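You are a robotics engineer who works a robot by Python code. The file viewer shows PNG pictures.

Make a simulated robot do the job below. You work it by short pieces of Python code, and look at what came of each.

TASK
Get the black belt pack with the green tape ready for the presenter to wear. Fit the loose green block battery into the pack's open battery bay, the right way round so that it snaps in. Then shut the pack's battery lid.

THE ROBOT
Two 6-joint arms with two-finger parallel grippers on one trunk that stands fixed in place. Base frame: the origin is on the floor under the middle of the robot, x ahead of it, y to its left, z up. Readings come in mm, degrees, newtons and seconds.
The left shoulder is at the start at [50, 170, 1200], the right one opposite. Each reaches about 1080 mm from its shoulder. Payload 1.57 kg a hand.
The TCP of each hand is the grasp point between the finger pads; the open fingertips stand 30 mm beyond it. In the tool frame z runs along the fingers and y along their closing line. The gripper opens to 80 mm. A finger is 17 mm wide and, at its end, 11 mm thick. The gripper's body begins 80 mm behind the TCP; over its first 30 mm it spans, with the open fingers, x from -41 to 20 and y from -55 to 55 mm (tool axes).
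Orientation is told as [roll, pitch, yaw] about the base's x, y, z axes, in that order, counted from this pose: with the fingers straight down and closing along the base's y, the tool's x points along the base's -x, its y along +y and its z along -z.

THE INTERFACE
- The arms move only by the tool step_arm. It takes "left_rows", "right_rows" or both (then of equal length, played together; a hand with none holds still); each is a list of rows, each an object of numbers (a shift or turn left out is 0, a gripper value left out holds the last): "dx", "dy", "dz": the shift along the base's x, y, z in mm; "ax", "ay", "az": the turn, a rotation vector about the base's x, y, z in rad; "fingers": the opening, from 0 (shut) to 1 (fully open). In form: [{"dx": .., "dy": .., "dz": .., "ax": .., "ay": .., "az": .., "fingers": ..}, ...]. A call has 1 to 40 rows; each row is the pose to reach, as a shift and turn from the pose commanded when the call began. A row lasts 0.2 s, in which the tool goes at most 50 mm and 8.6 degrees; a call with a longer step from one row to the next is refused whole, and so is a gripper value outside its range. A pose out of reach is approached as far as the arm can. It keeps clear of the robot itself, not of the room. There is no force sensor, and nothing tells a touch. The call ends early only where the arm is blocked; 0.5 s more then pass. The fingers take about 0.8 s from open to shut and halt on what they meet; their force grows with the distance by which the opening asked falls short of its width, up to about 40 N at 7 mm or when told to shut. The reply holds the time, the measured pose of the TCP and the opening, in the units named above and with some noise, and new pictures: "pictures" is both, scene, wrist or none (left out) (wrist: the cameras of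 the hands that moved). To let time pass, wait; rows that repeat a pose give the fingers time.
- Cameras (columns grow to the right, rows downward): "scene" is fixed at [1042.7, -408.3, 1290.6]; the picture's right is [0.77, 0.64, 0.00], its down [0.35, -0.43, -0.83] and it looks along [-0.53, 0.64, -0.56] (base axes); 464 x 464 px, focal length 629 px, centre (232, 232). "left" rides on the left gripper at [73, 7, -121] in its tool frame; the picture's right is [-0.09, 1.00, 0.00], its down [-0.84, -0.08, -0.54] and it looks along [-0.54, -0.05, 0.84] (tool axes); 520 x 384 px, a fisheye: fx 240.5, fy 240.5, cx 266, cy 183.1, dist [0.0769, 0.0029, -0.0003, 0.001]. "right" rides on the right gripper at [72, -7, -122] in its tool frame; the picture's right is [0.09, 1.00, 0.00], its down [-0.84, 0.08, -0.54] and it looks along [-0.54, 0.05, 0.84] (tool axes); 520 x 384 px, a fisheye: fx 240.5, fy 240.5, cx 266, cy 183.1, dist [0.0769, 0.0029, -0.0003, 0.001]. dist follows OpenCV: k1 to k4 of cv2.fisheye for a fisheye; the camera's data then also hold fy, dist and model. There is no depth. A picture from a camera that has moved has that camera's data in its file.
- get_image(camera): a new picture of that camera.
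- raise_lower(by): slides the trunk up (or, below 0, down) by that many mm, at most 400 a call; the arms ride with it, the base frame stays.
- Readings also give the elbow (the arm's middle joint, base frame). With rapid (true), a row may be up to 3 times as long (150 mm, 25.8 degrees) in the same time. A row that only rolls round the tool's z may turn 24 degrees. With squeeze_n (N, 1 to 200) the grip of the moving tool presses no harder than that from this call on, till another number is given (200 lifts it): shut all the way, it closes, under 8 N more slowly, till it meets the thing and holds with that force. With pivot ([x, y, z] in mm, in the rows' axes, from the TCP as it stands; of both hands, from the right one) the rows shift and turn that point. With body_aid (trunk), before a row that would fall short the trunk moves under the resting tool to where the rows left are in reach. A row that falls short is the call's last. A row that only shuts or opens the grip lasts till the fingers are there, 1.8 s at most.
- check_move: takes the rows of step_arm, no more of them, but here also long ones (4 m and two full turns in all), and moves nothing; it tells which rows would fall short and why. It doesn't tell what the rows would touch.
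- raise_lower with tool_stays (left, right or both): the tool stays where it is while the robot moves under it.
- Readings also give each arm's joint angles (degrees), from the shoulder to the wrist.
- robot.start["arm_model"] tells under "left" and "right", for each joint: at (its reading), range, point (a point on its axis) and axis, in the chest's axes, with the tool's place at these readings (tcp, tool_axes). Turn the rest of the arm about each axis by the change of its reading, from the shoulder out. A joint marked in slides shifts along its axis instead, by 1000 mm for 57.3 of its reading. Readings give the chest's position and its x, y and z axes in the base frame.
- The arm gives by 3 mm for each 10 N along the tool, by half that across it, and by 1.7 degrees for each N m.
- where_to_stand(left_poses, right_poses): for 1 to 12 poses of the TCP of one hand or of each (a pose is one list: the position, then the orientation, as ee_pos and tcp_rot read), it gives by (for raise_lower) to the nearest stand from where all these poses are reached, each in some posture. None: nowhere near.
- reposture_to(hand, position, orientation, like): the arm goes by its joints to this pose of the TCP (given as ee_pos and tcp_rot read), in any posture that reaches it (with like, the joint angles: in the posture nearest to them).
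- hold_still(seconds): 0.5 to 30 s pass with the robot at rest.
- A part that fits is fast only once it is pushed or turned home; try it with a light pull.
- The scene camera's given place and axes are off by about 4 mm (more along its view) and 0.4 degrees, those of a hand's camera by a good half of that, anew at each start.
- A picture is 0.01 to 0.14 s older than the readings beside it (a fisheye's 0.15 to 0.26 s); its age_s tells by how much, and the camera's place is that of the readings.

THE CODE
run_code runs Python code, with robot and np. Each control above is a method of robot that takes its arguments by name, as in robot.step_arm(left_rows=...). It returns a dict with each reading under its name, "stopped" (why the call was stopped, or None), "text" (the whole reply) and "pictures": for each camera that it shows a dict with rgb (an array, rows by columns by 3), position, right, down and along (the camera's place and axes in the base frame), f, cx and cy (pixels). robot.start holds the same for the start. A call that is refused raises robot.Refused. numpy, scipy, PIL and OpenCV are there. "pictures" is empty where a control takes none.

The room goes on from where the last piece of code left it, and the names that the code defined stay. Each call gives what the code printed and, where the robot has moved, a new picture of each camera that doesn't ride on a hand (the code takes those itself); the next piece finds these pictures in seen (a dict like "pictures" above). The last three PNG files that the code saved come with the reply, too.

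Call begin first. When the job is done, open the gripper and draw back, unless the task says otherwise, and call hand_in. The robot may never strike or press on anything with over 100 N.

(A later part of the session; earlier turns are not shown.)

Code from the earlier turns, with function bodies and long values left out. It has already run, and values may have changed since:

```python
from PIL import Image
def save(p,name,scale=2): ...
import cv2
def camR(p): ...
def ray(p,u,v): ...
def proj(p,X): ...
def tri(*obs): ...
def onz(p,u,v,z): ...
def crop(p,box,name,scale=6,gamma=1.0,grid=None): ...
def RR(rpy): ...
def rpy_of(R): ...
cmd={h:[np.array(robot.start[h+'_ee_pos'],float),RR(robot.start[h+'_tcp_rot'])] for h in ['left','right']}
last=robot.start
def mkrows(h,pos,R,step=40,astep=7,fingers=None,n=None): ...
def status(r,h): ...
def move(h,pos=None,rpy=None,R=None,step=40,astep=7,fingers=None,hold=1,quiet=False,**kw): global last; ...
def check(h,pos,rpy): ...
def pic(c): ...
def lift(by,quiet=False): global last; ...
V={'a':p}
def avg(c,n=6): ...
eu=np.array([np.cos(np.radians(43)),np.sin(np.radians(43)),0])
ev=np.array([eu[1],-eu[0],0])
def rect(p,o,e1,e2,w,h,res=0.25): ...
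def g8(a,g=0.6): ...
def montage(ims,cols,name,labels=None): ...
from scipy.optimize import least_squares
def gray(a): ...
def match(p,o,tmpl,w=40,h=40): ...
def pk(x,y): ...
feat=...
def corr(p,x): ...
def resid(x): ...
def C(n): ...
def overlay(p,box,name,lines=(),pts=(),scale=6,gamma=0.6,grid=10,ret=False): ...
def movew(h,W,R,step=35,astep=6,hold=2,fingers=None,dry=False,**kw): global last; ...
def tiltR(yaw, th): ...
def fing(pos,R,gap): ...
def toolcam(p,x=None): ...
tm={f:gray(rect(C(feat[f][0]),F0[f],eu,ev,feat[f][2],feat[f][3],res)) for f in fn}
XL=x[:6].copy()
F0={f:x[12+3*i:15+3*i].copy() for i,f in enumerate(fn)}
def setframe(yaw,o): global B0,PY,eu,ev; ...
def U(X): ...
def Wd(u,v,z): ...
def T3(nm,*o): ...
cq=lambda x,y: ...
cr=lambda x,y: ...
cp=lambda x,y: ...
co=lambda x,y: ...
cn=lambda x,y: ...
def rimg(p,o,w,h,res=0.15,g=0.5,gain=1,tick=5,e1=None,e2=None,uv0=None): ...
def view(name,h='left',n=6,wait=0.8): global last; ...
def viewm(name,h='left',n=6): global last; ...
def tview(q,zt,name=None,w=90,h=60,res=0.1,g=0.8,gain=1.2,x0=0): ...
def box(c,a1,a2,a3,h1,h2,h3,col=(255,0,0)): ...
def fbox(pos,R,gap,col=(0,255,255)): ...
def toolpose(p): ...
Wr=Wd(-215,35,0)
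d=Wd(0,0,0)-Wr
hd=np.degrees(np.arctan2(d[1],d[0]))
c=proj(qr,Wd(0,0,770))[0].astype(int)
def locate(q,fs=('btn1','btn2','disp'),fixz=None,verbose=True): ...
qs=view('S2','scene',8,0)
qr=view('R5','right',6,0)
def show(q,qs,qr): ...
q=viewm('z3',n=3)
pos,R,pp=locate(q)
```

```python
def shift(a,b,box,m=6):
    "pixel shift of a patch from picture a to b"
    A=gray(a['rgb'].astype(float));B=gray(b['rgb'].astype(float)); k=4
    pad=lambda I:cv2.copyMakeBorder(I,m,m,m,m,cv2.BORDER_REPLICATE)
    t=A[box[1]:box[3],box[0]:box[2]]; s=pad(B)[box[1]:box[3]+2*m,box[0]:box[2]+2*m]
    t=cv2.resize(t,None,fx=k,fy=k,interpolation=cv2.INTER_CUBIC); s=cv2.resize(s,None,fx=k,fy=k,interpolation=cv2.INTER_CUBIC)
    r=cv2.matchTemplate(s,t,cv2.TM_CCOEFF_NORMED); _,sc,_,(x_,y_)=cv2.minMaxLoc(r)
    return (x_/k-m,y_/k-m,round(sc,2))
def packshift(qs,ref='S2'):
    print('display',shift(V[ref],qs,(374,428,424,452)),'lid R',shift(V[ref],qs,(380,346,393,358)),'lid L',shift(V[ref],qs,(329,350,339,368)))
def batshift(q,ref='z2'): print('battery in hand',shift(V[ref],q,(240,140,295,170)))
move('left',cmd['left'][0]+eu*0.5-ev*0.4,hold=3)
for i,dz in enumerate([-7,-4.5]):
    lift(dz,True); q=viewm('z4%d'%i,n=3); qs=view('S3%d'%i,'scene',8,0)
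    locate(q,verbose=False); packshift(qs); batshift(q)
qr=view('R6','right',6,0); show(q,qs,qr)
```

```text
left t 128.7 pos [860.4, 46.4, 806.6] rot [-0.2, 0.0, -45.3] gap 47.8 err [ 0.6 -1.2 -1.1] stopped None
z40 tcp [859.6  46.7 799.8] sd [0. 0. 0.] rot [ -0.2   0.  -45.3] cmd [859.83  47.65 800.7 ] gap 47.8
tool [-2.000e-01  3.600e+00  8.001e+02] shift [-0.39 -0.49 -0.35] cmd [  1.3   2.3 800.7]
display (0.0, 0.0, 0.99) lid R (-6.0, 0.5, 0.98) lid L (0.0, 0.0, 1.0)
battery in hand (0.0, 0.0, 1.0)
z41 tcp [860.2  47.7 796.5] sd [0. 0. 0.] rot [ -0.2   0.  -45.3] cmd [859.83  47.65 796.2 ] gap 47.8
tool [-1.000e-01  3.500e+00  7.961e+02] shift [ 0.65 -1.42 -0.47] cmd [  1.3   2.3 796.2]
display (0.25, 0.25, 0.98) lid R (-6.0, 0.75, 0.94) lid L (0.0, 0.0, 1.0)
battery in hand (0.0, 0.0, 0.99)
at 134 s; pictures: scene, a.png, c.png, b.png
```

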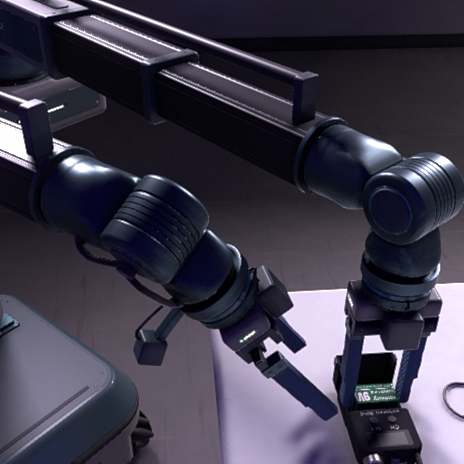

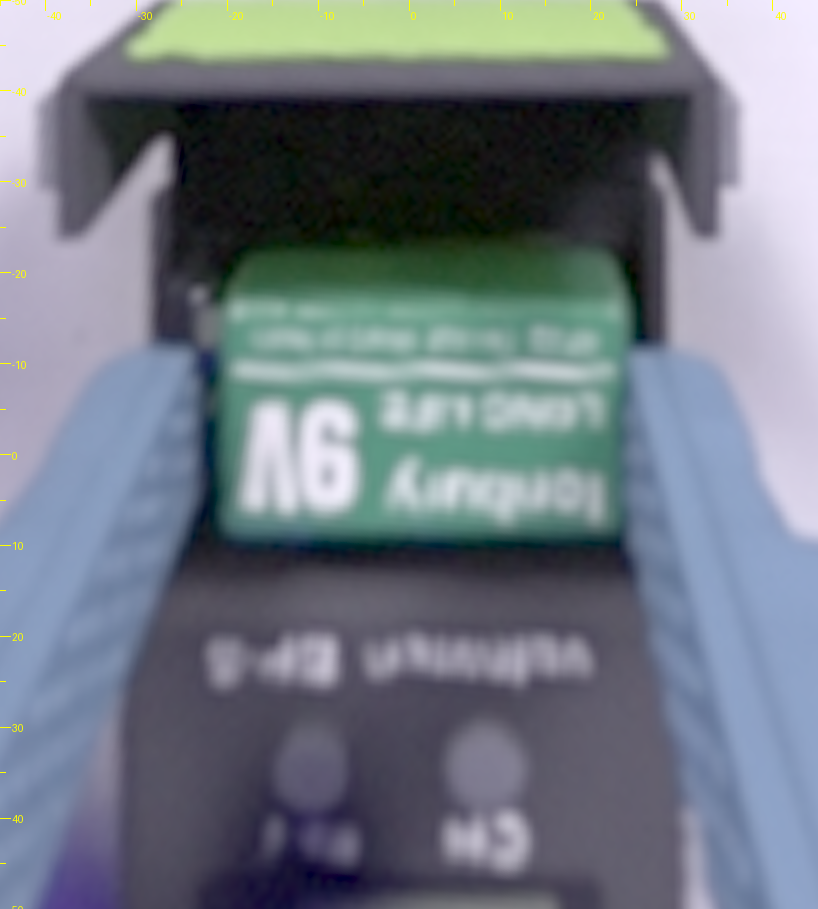

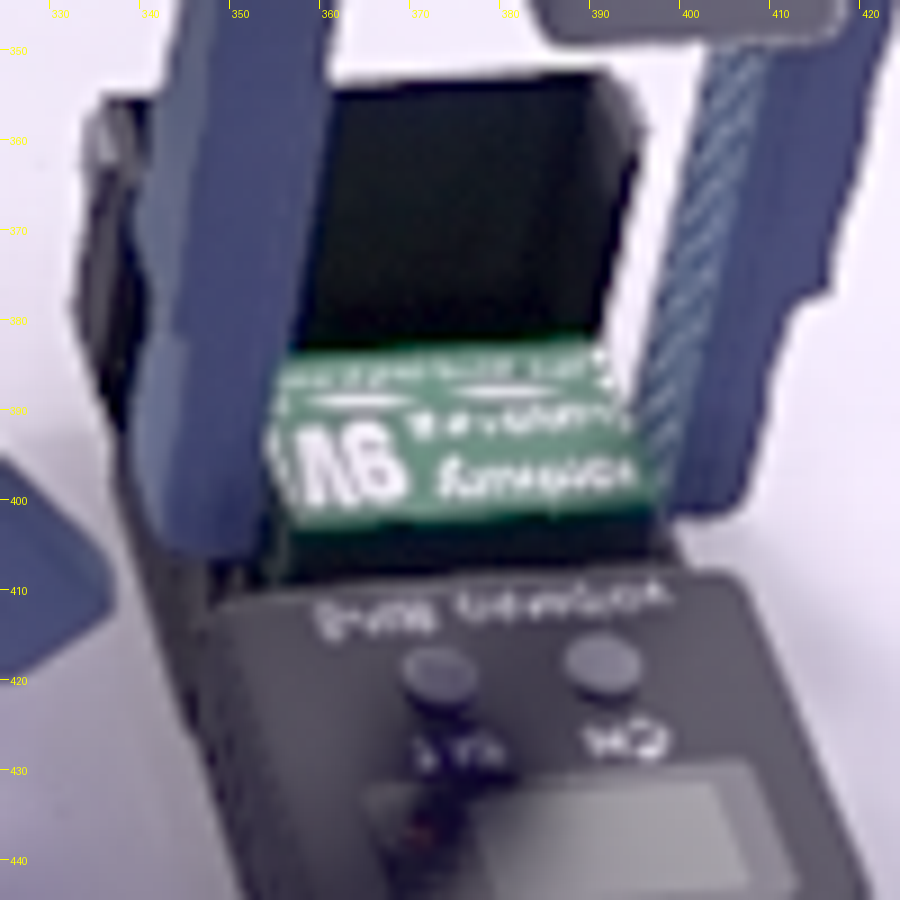

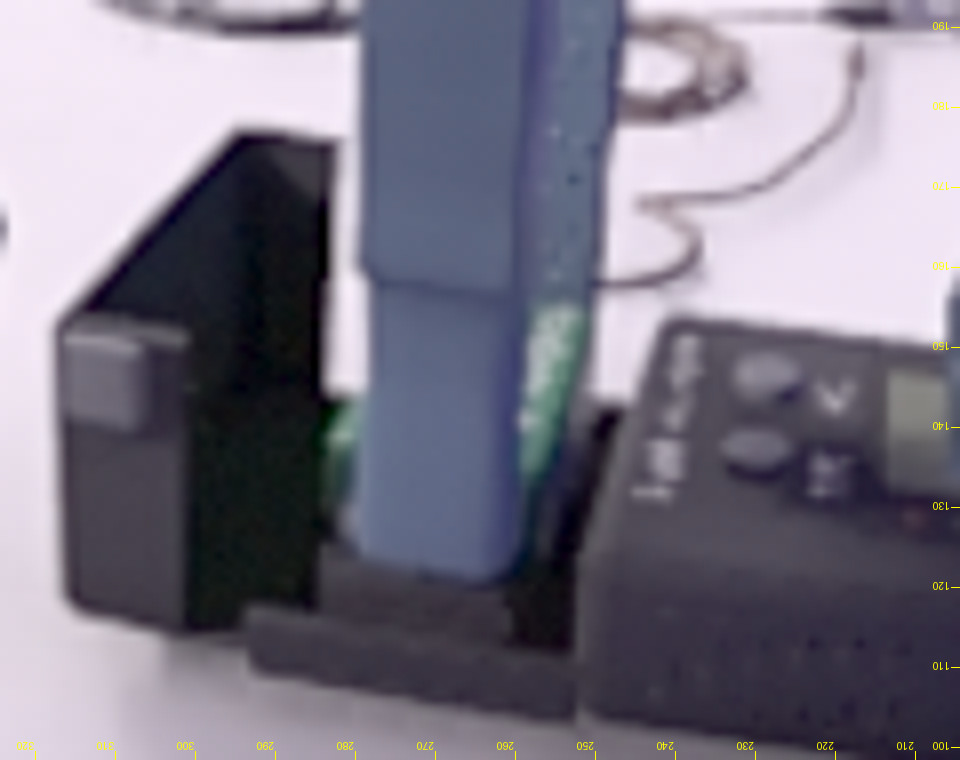

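```python
def packshift(qs,ref='S2'):
    print('display',shift(V[ref],qs,(374,428,424,452)),'knob',shift(V[ref],qs,(358,448,390,463)),'lid R',shift(V[ref],qs,(386,351,398,368)),'lid L',shift(V[ref],qs,(329,350,339,368)))
for i,dz in enumerate([-2.2,-2]):
    lift(dz,True); q=viewm('z5%d'%i,n=3); qs=view('S4%d'%i,'scene',8,0)
    locate(q,verbose=False); packshift(qs); batshift(q); print('battery in scene',shift(V['S31'],qs,(358,385,392,402)))
qr=view('R7','right',6,0); show(q,qs,qr)
```

```text
z50 tcp [859.5  47.9 792.7] sd [0. 0. 0.] rot [ -0.2   0.  -45.3] cmd [859.83  47.65 794.  ] gap 47.8
tool [ -0.    3.7 793.6] shift [-0.86 -0.38 -0.5 ] cmd [  1.3   2.3 794. ]
display (0.25, 0.25, 0.98) knob (0.0, 0.0, 1.0) lid R (-0.25, 0.75, 0.95) lid L (0.0, 0.0, 1.0)
battery in hand (0.0, 0.0, 0.99)
battery in scene (0.0, 1.5, 0.74)
z51 tcp [859.6  47.8 791.6] sd [0. 0. 0.] rot [ -0.2   0.  -45.3] cmd [859.83  47.65 792.  ] gap 47.8
tool [-2.000e-01  4.300e+00  7.903e+02] shift [ 0.84 -2.33 -0.21] cmd [  1.3   2.3 792. ]
display (0.25, 0.25, 0.98) knob (0.0, 0.0, 1.0) lid R (-0.75, 2.25, 0.91) lid L (0.0, 0.0, 1.0)
battery in hand (0.0, 0.0, 0.98)
battery in scene (-0.5, 3.0, 0.92)
at 140 s; pictures: scene, a.png, c.png, b.png
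```

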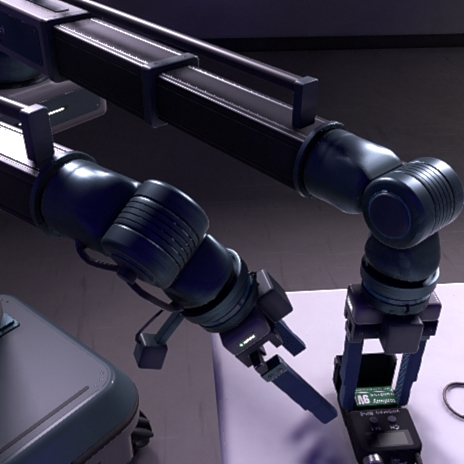

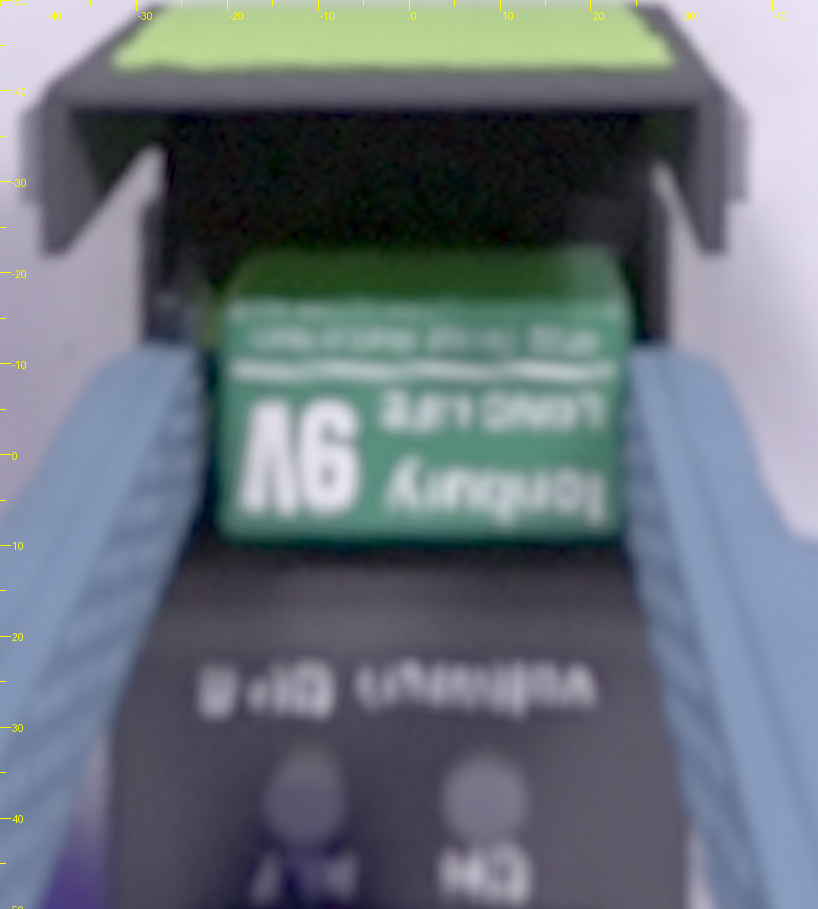

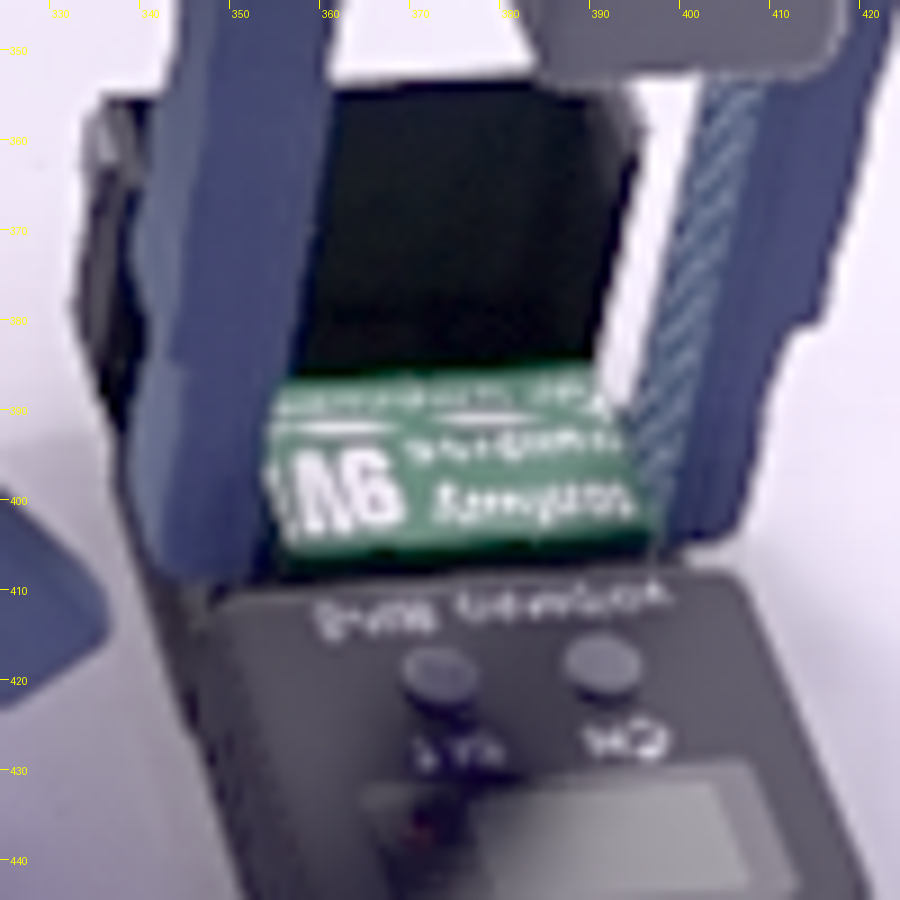

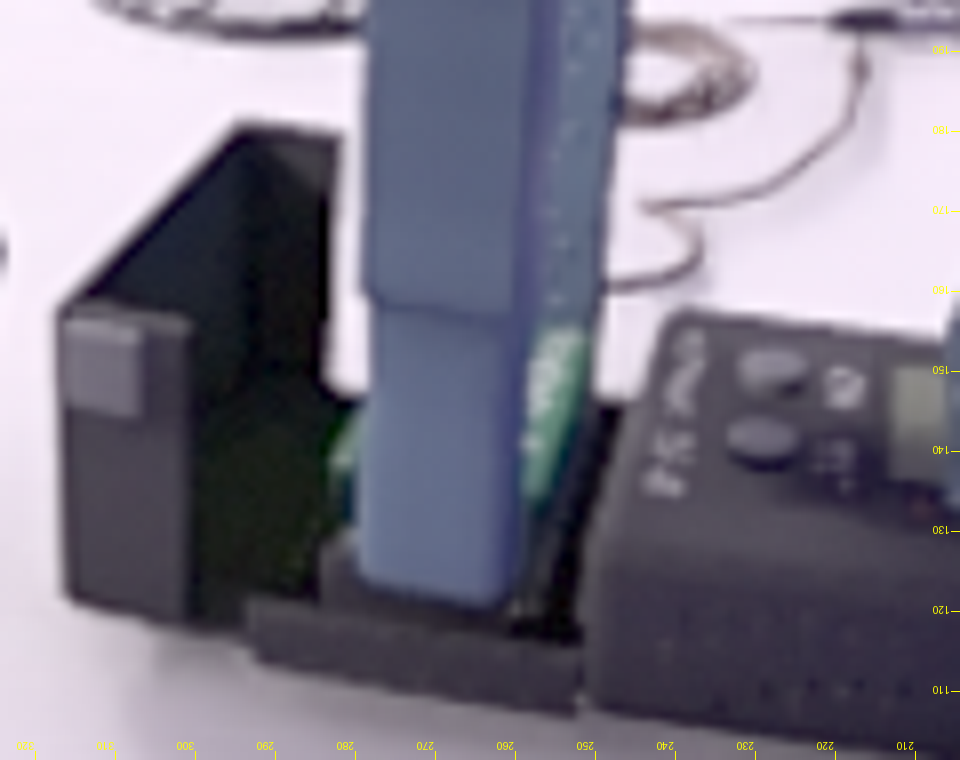

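```python
def packshift(qs,ref='S2'):
    print('display',shift(V[ref],qs,(374,428,424,452)),'knob',shift(V[ref],qs,(358,448,390,463)),'lid L',shift(V[ref],qs,(329,350,339,368)))
for i,dz in enumerate([-1.5]):
    lift(dz,True); q=viewm('z6%d'%i,n=3); qs=view('S5%d'%i,'scene',8,0)
    locate(q,verbose=False); packshift(qs); batshift(q); print('battery in scene',shift(V['S41'],qs,(358,388,392,404)),'finger',shift(V['S41'],qs,(400,372,422,392)))
qr=view('R8','right',6,0); show(q,qs,qr)
```

```text
z60 tcp [858.2  47.8 790.3] sd [0. 0. 0.] rot [ -0.23  -0.27 -45.3 ] cmd [859.83  47.65 790.5 ] gap 47.8
tool [  0.    2.5 791.9] shift [-0.65 -0.21 -0.92] cmd [  1.3   2.3 790.5]
display (0.25, 0.0, 0.91) knob (0.0, 0.0, 1.0) lid L (0.0, 0.0, 1.0)
battery in hand (0.0, 0.0, 0.97)
battery in scene (-0.5, -0.25, 0.75) finger (-0.5, -0.25, 1.0)
at 143 s; pictures: scene, a.png, c.png, b.png
```

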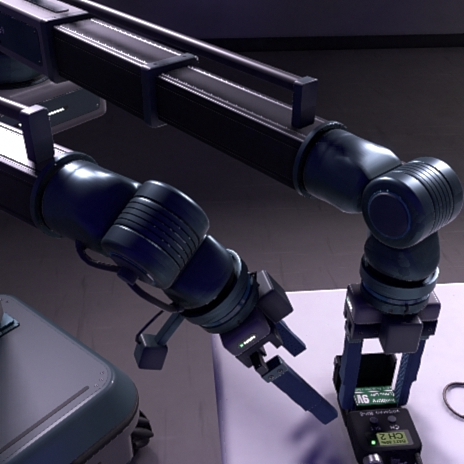

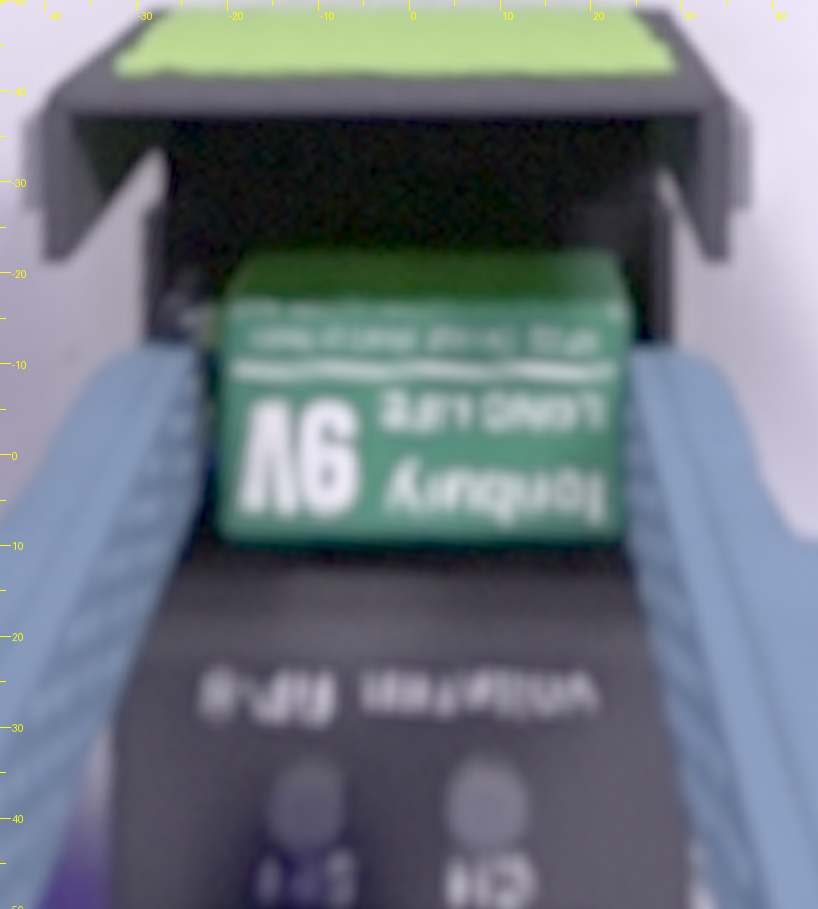

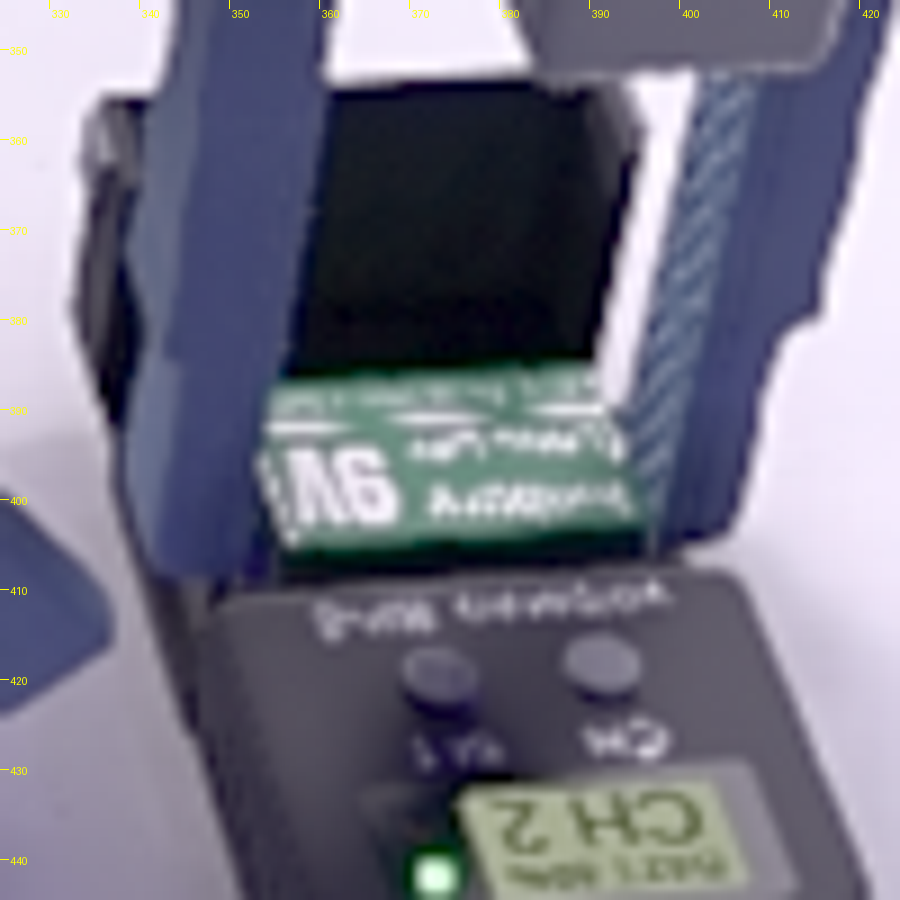

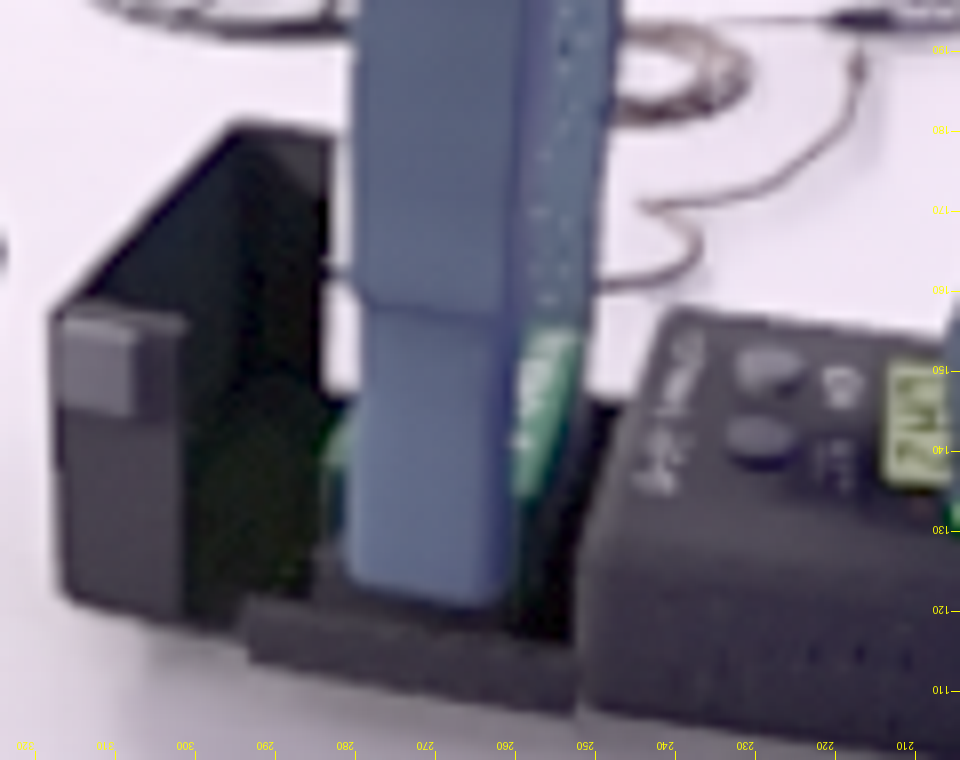

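```python
lift(3.5,True); q=viewm('z7',n=3); qs=view('S6','scene',8,0)
packshift(qs,'S50'); batshift(q); print('battery in scene',shift(V['S50'],qs,(358,388,392,404)),'finger',shift(V['S50'],qs,(400,372,422,392)),'front edge',shift(V['S50'],qs,(358,409,408,424)))
qr=view('R9','right',6,0); show(q,qs,qr)
```

```text
z7 tcp [860.7  47.2 793.4] sd [0. 0. 0.] rot [ -0.2   0.  -45.3] cmd [859.83  47.65 794.  ] gap 47.8
display (0.75, -1.25, 0.99) knob (0.75, -1.25, 0.99) lid L (0.5, -1.25, 1.0)
battery in hand (0.0, 0.0, 0.97)
battery in scene (0.75, -1.25, 0.79) finger (1.0, -1.25, 1.0) front edge (0.75, -1.25, 0.95)
at 146 s; pictures: scene, a.png, c.png, b.png
```

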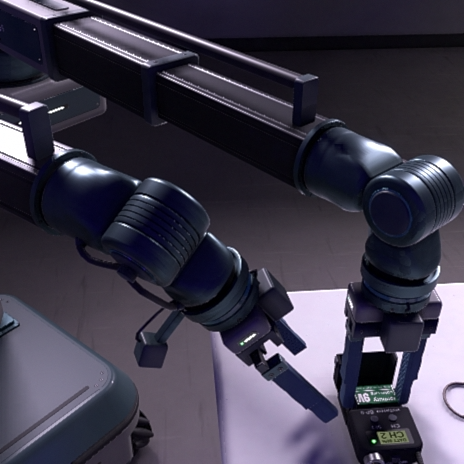

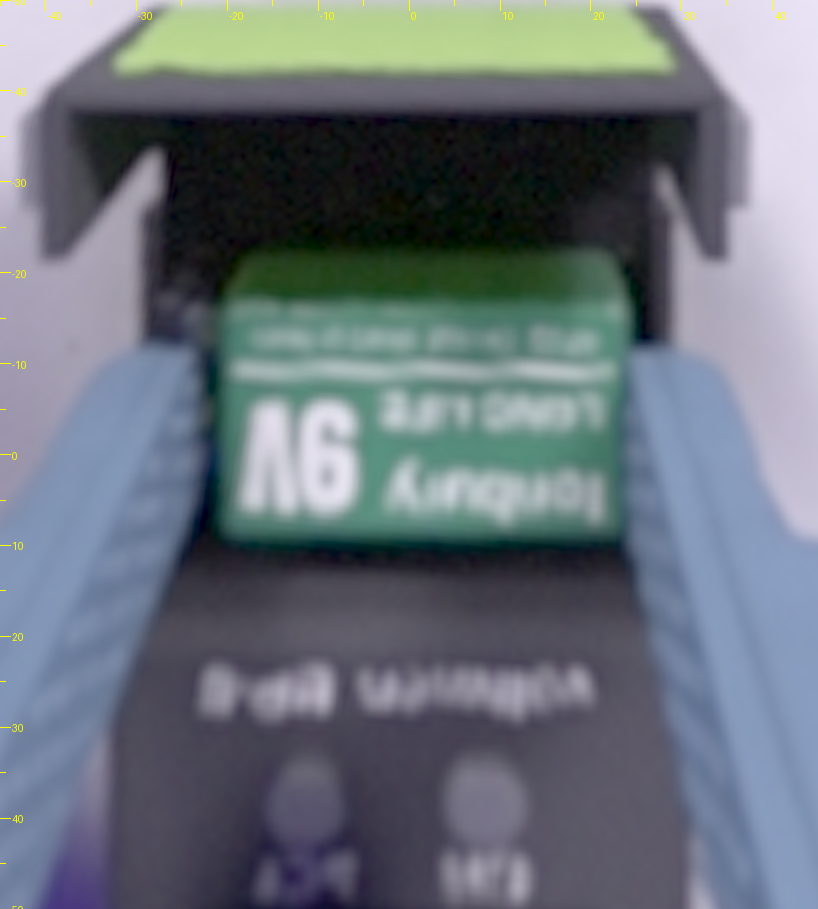

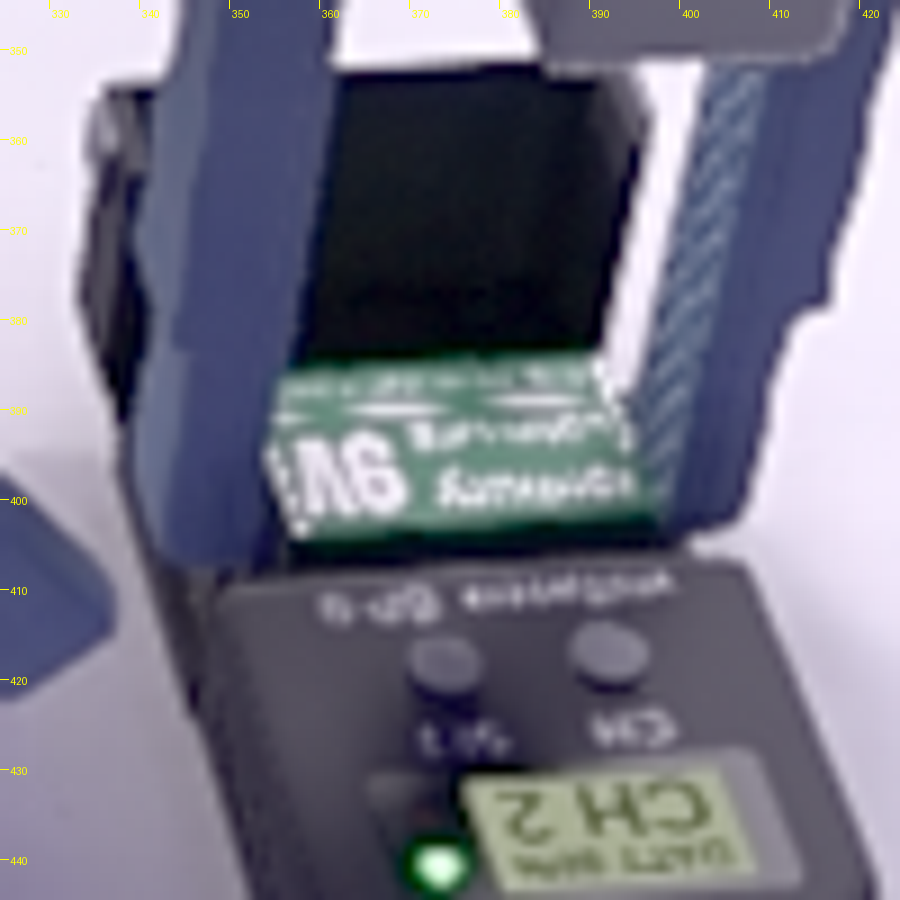

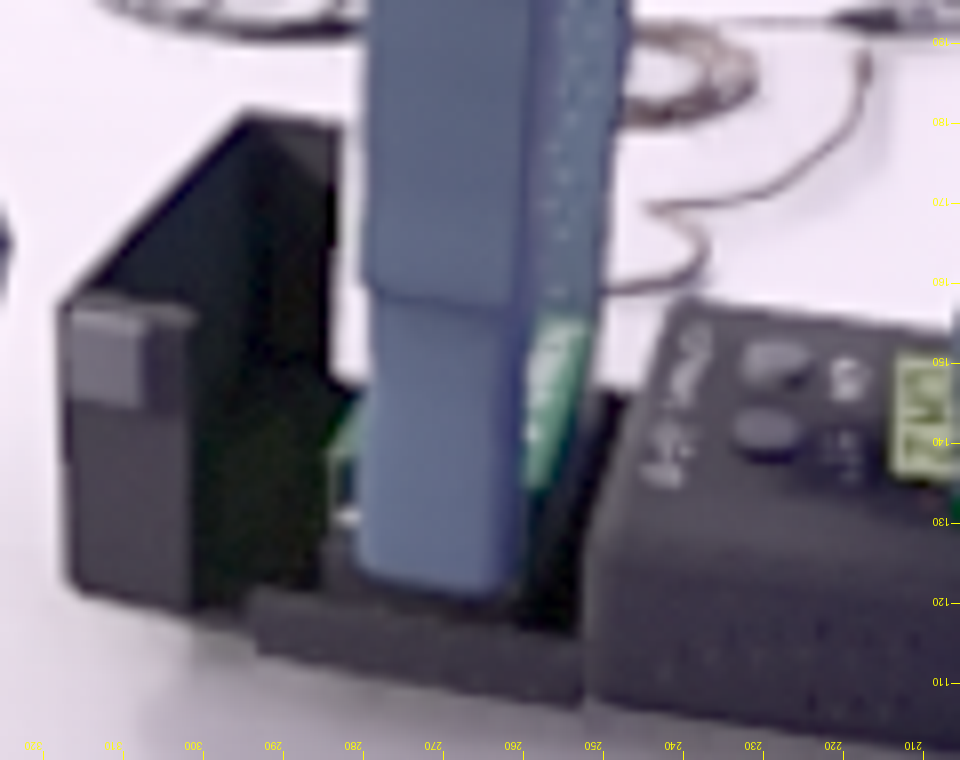

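```python
lift(-2.8,True); qs=view('S7','scene',6); packshift(qs,'S50')
move('left',fingers=0.7,hold=5); qs=view('S8','scene',6); packshift(qs,'S50')
lift(50)
q=viewm('z8',n=3); qs=view('S9','scene',8,0); packshift(qs,'S50')
qr=view('R10','right',6,0)
Image.fromarray(rimg(C('z8'),Wd(0,10,767),90,130,0.15,0.55,1.2)).save('a.png')
crop(qs,(325,345,425,464),'c.png',8,0.55,10)
c=proj(qr,Wd(0,0,765))[0].astype(int); crop(qr,(c[0]-60,c[1]-45,c[0]+60,c[1]+50),'b.png',8,0.5,10)
Image.open('b.png').rotate(180).save('b.png')
```

```text
display (0.0, 0.5, 0.99) knob (0.0, 0.5, 0.99) lid L (0.0, 0.25, 1.0)
left t 148.9 pos [860.4, 47.2, 792.1] rot [-0.3, 0.0, -45.8] gap 55.8 err [ 0.6 -0.4  0.9] stopped None
display (-0.25, 0.5, 0.97) knob (-0.5, 0.5, 0.98) lid L (0.25, 0.0, 0.99)
left t 151.0 pos [860.6, 46.8, 840.1] rot [-0.2, 0.0, -45.8] gap 55.8 err [ 0.8 -0.8 -1.1] stopped None
right t 151.0 pos [805.8, -23.5, 881.6] rot [0.3, -36.2, 53.3] gap 80.2 err [ 1.5 -1.  -2.2] stopped None
z8 tcp [858.3  47.5 840.5] sd [0. 0. 0.] rot [ -0.2   0.  -45.8] cmd [859.83  47.65 841.2 ] gap 55.8
display (-0.25, 0.5, 0.94) knob (-0.5, 0.5, 0.98) lid L (1.5, -0.5, 0.73)
at 153 s; pictures: scene, a.png, c.png, b.png
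```

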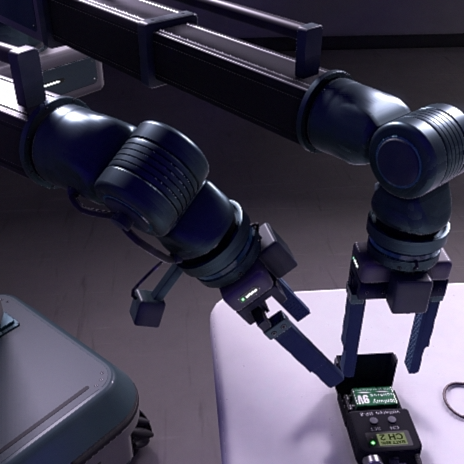

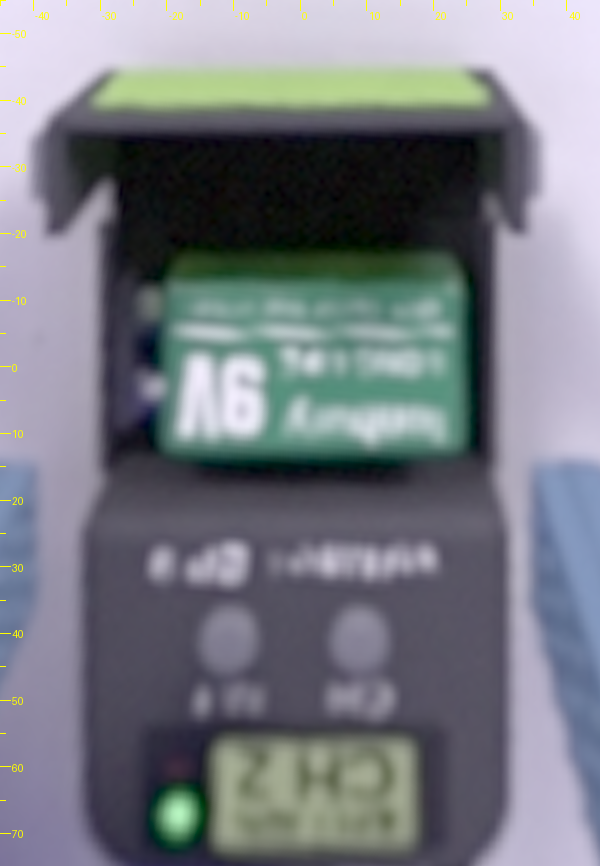

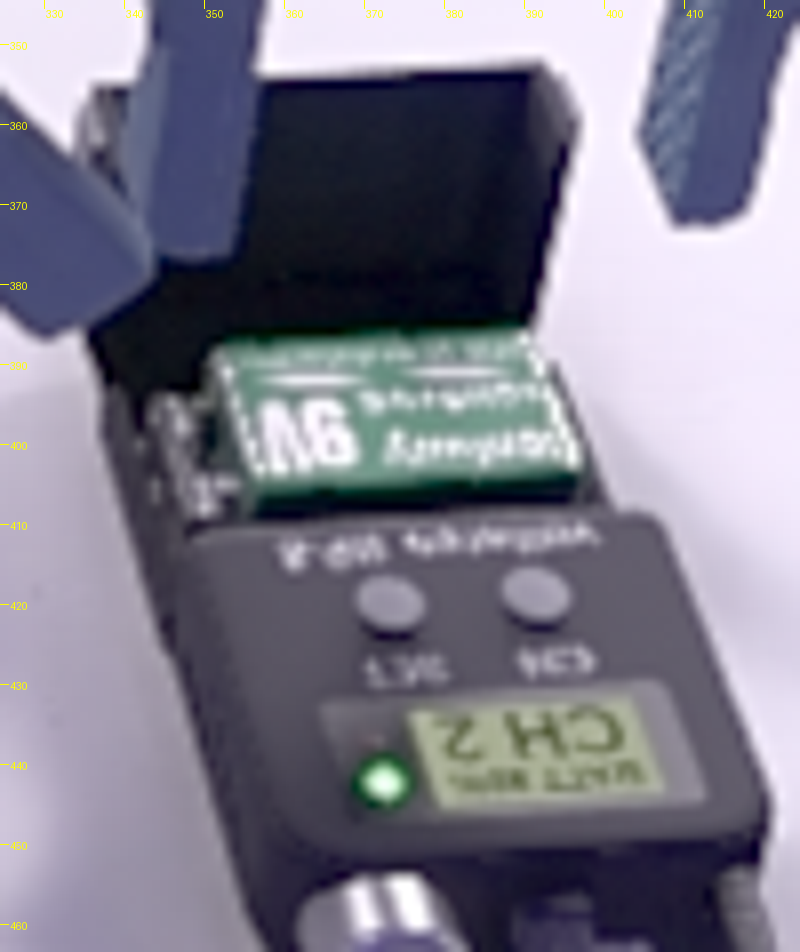

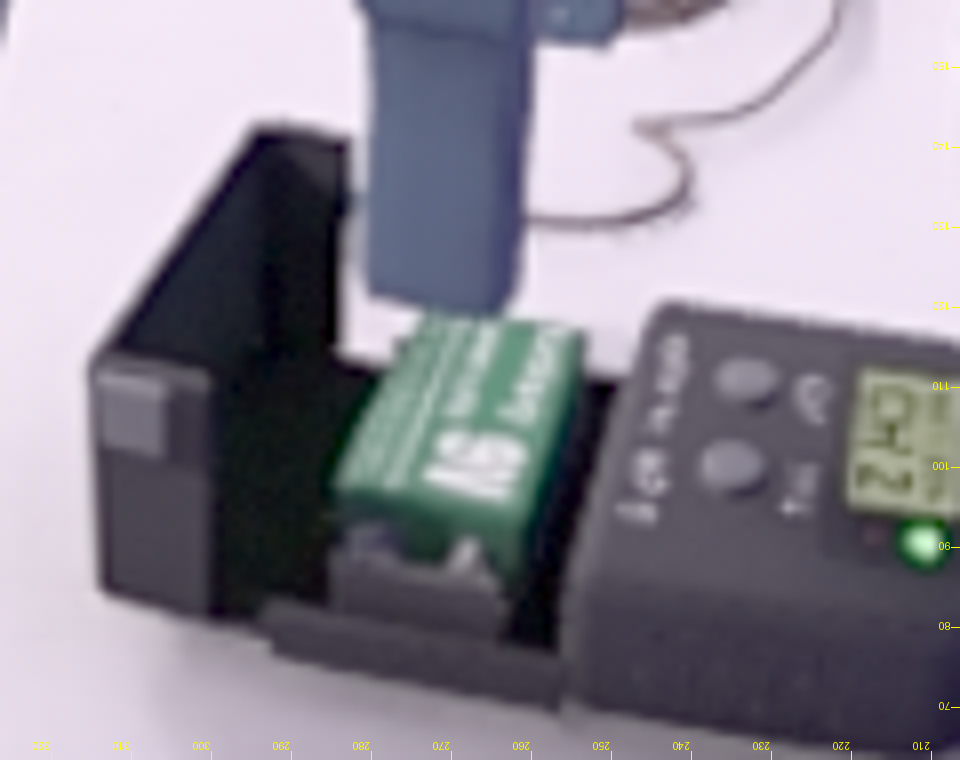

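```python
zc=cmd['left'][0][2]
move('left',Wd(-1,-59,zc),[0,0,-45.8],fingers=0,step=20,hold=4)
lift(813-zc)
q=viewm('l0',n=2); qs=view('S10','scene',6,0); qr=view('R11','right',6,0)
def show2(q,qs,qr):
    crop(q,(180,90,350,250),'a.png',5,0.6,10)
    crop(qs,(315,325,430,464),'c.png',6,0.55,10)
    c=proj(qr,Wd(0,-10,770))[0].astype(int); crop(qr,(c[0]-70,c[1]-45,c[0]+65,c[1]+50),'b.png',7,0.5,10)
    Image.open('b.png').rotate(180).save('b.png')
show2(q,qs,qr)
```

```text
left t 155.2 pos [816.3, 88.8, 840.6] rot [0.0, 0.1, -45.8] gap 34.0 err [ 0.7 -1.3 -0.6] stopped None
left t 156.3 pos [815.3, 89.9, 812.5] rot [-0.1, 0.2, -45.7] gap 16.9 err [-0.3 -0.2 -0.5] stopped None
right t 156.3 pos [806.8, -23.4, 854.2] rot [0.3, -36.2, 53.3] gap 80.2 err [ 2.5 -0.9 -1.4] stopped None
l0 tcp [815.45  89.85 812.4 ] sd [0.05 0.05 0.  ] rot [ -0.3  -0.2 -45.9] cmd [815.6   90.15 813.  ] gap 0.1
at 158 s; pictures: scene, a.png, c.png, b.png
```

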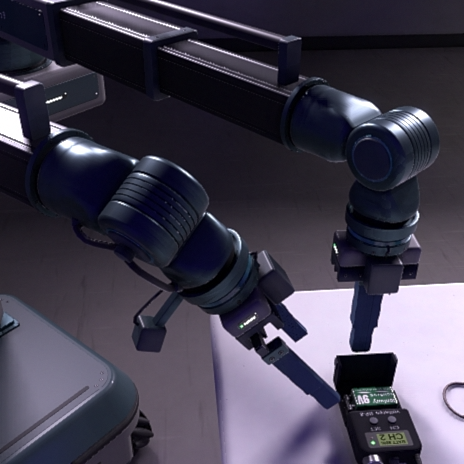

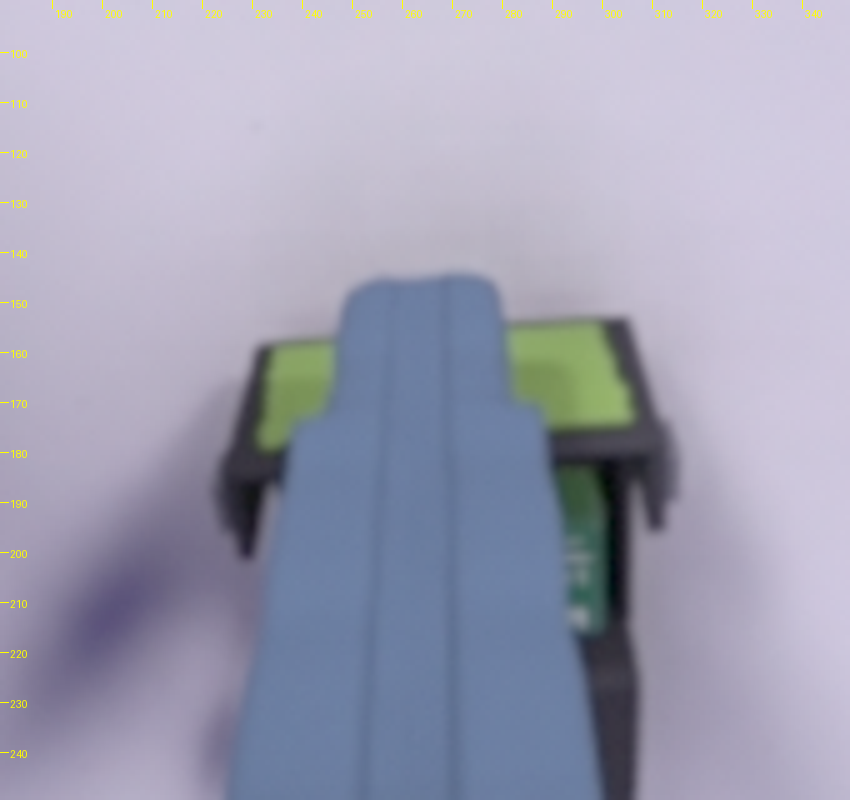

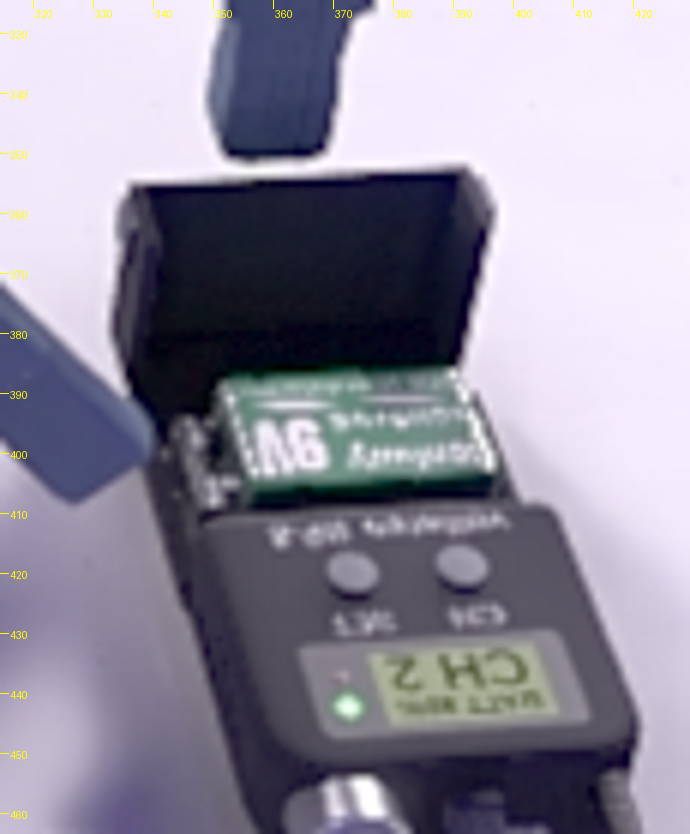

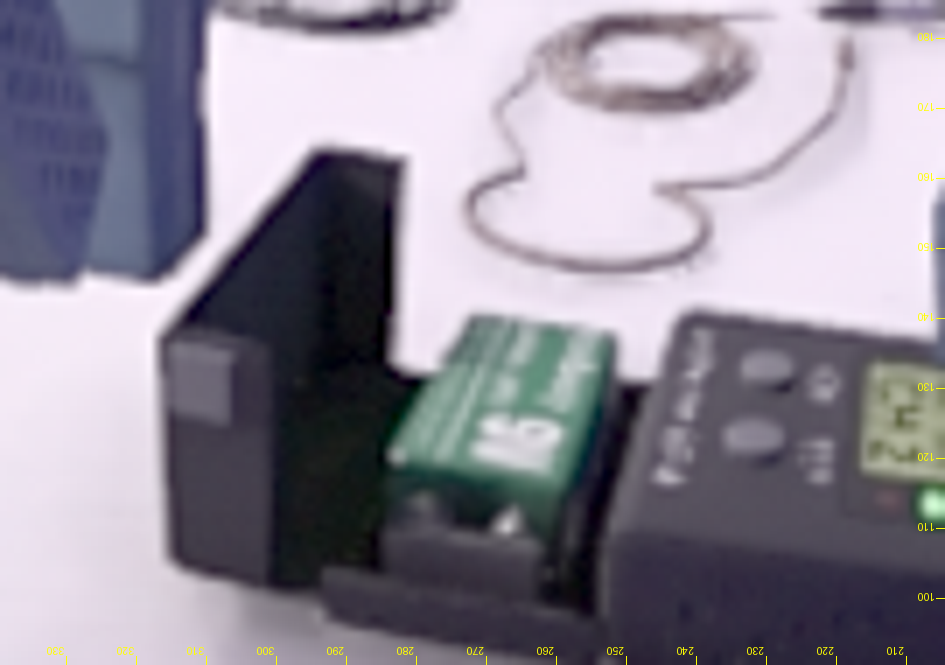

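```python
def arc(phi,s=34.5):
    a=np.radians(phi); return -19.5-23*np.cos(a)+s*np.sin(a)-8.5, 748+23*np.sin(a)+s*np.cos(a)+30
def goarc(phi):
    v,zz=arc(phi); dz=zz-cmd['left'][0][2]
    move('left',Wd(-1,v,cmd['left'][0][2]),step=2.5,hold=1,quiet=True)
    if abs(dz)>0.4: lift(dz,True)
def packshift(qs,ref='S10'):
    print('display',shift(V[ref],qs,(366,431,420,450),10),'knob',shift(V[ref],qs,(358,448,390,463),10))
for phi in (0,7,15): goarc(phi)
status(last,'left')
q=viewm('l1',n=2); qs=view('S11','scene',6,0); qr=view('R12','right',6,0); packshift(qs); show2(q,qs,qr)
```

```text
left t 162.7 pos [827.4, 77.1, 816.0] rot [-0.3, -0.2, -45.9] gap 0.1 err [-0.5 -0.3 -1.3] stopped None
l1 tcp [829.2   77.45 816.8 ] sd [0.   0.05 0.  ] rot [ -0.3  -0.2 -45.9] cmd [827.9   77.4  817.28] gap 0.1
display (0.0, 0.0, 1.0) knob (0.0, 0.0, 1.0)
at 164 s; pictures: scene, a.png, c.png, b.png
```

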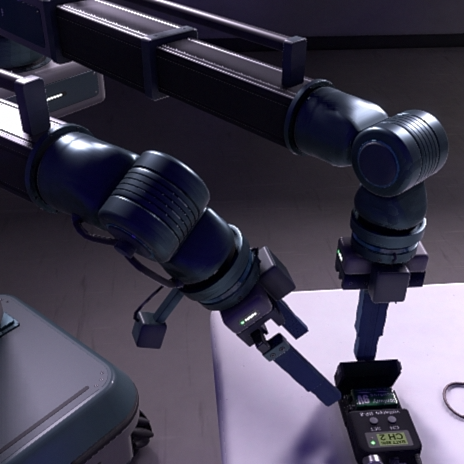

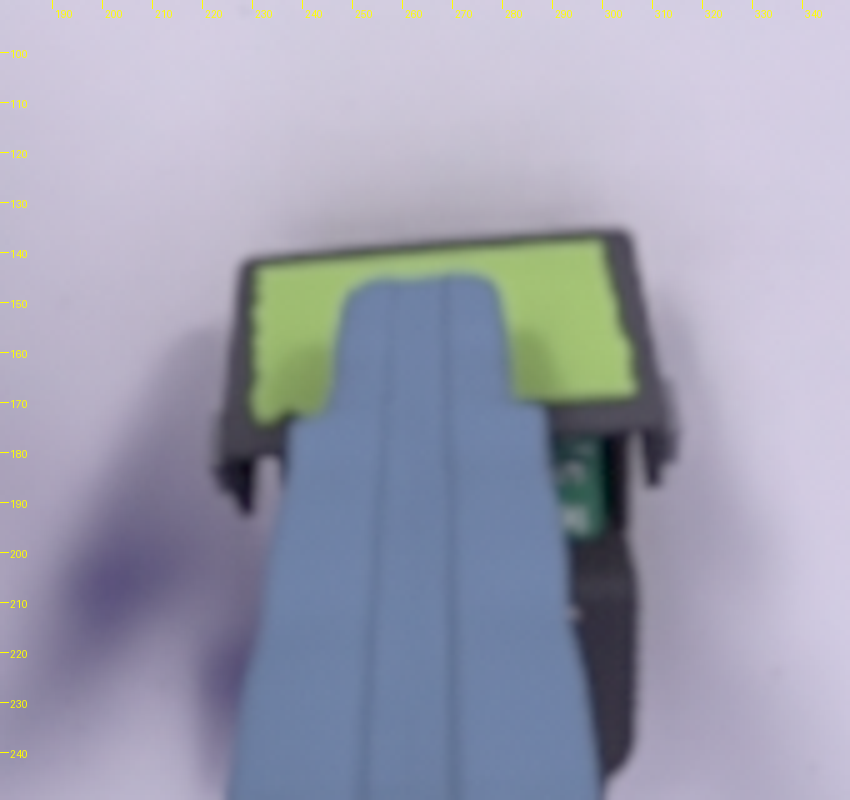

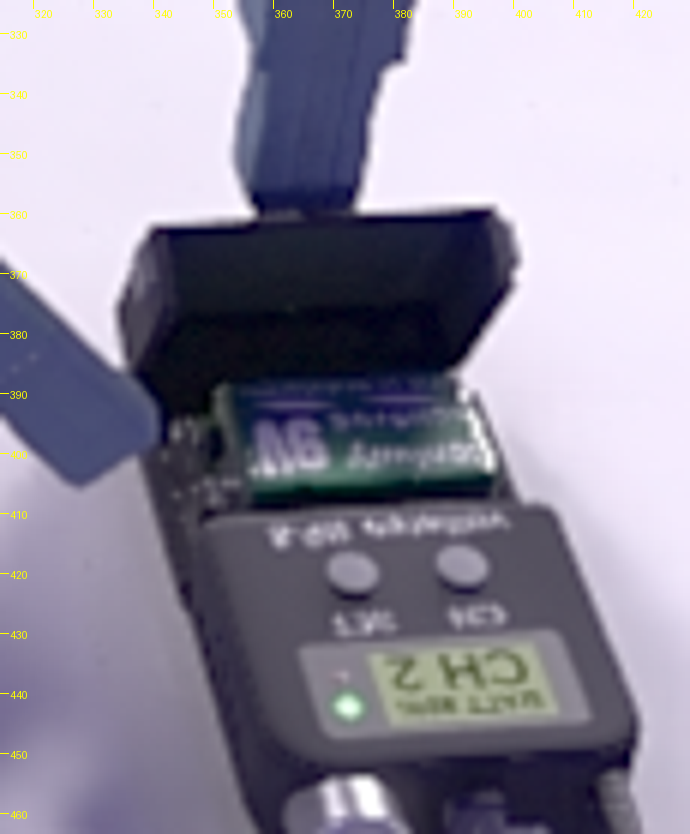

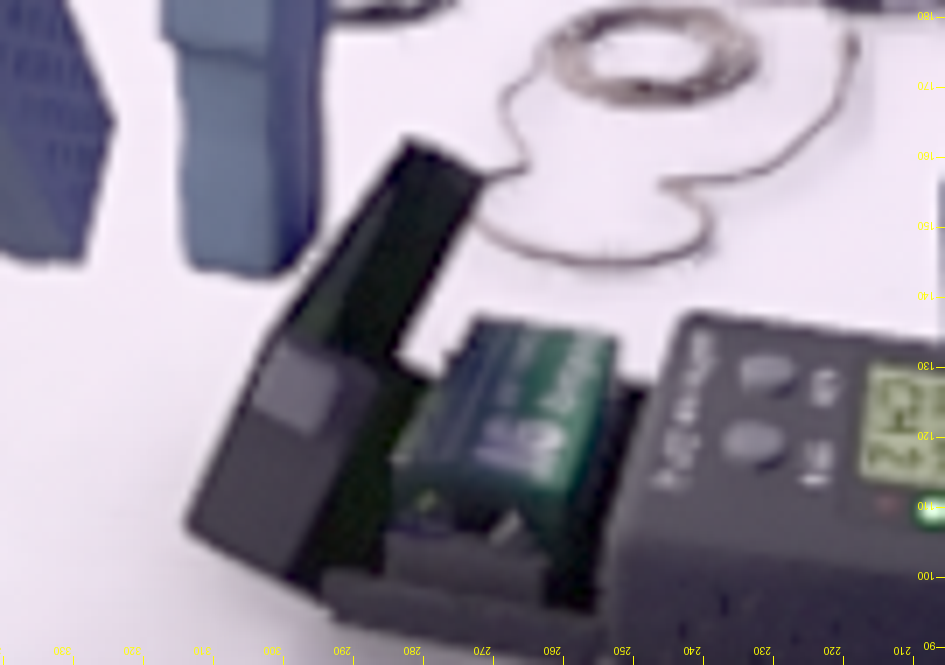

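```python
for phi in (25,35,45,55): goarc(phi)
status(last,'left')
q=viewm('l2',n=2); qs=view('S12','scene',6,0); qr=view('R13','right',6,0); packshift(qs); show2(q,qs,qr)
```

```text
left t 170.6 pos [849.2, 54.5, 815.0] rot [-0.3, -0.2, -46.0] gap 0.1 err [ 1.6 -2.5 -1.6] stopped None
l2 tcp [849.1  54.7 815.2] sd [0. 0. 0.] rot [ -0.3  -0.1 -45.7] cmd [847.6   57.01 816.63] gap 0.1
display (0.0, -1.25, 0.98) knob (-0.25, -1.75, 0.98)
at 172 s; pictures: scene, a.png, c.png, b.png
```

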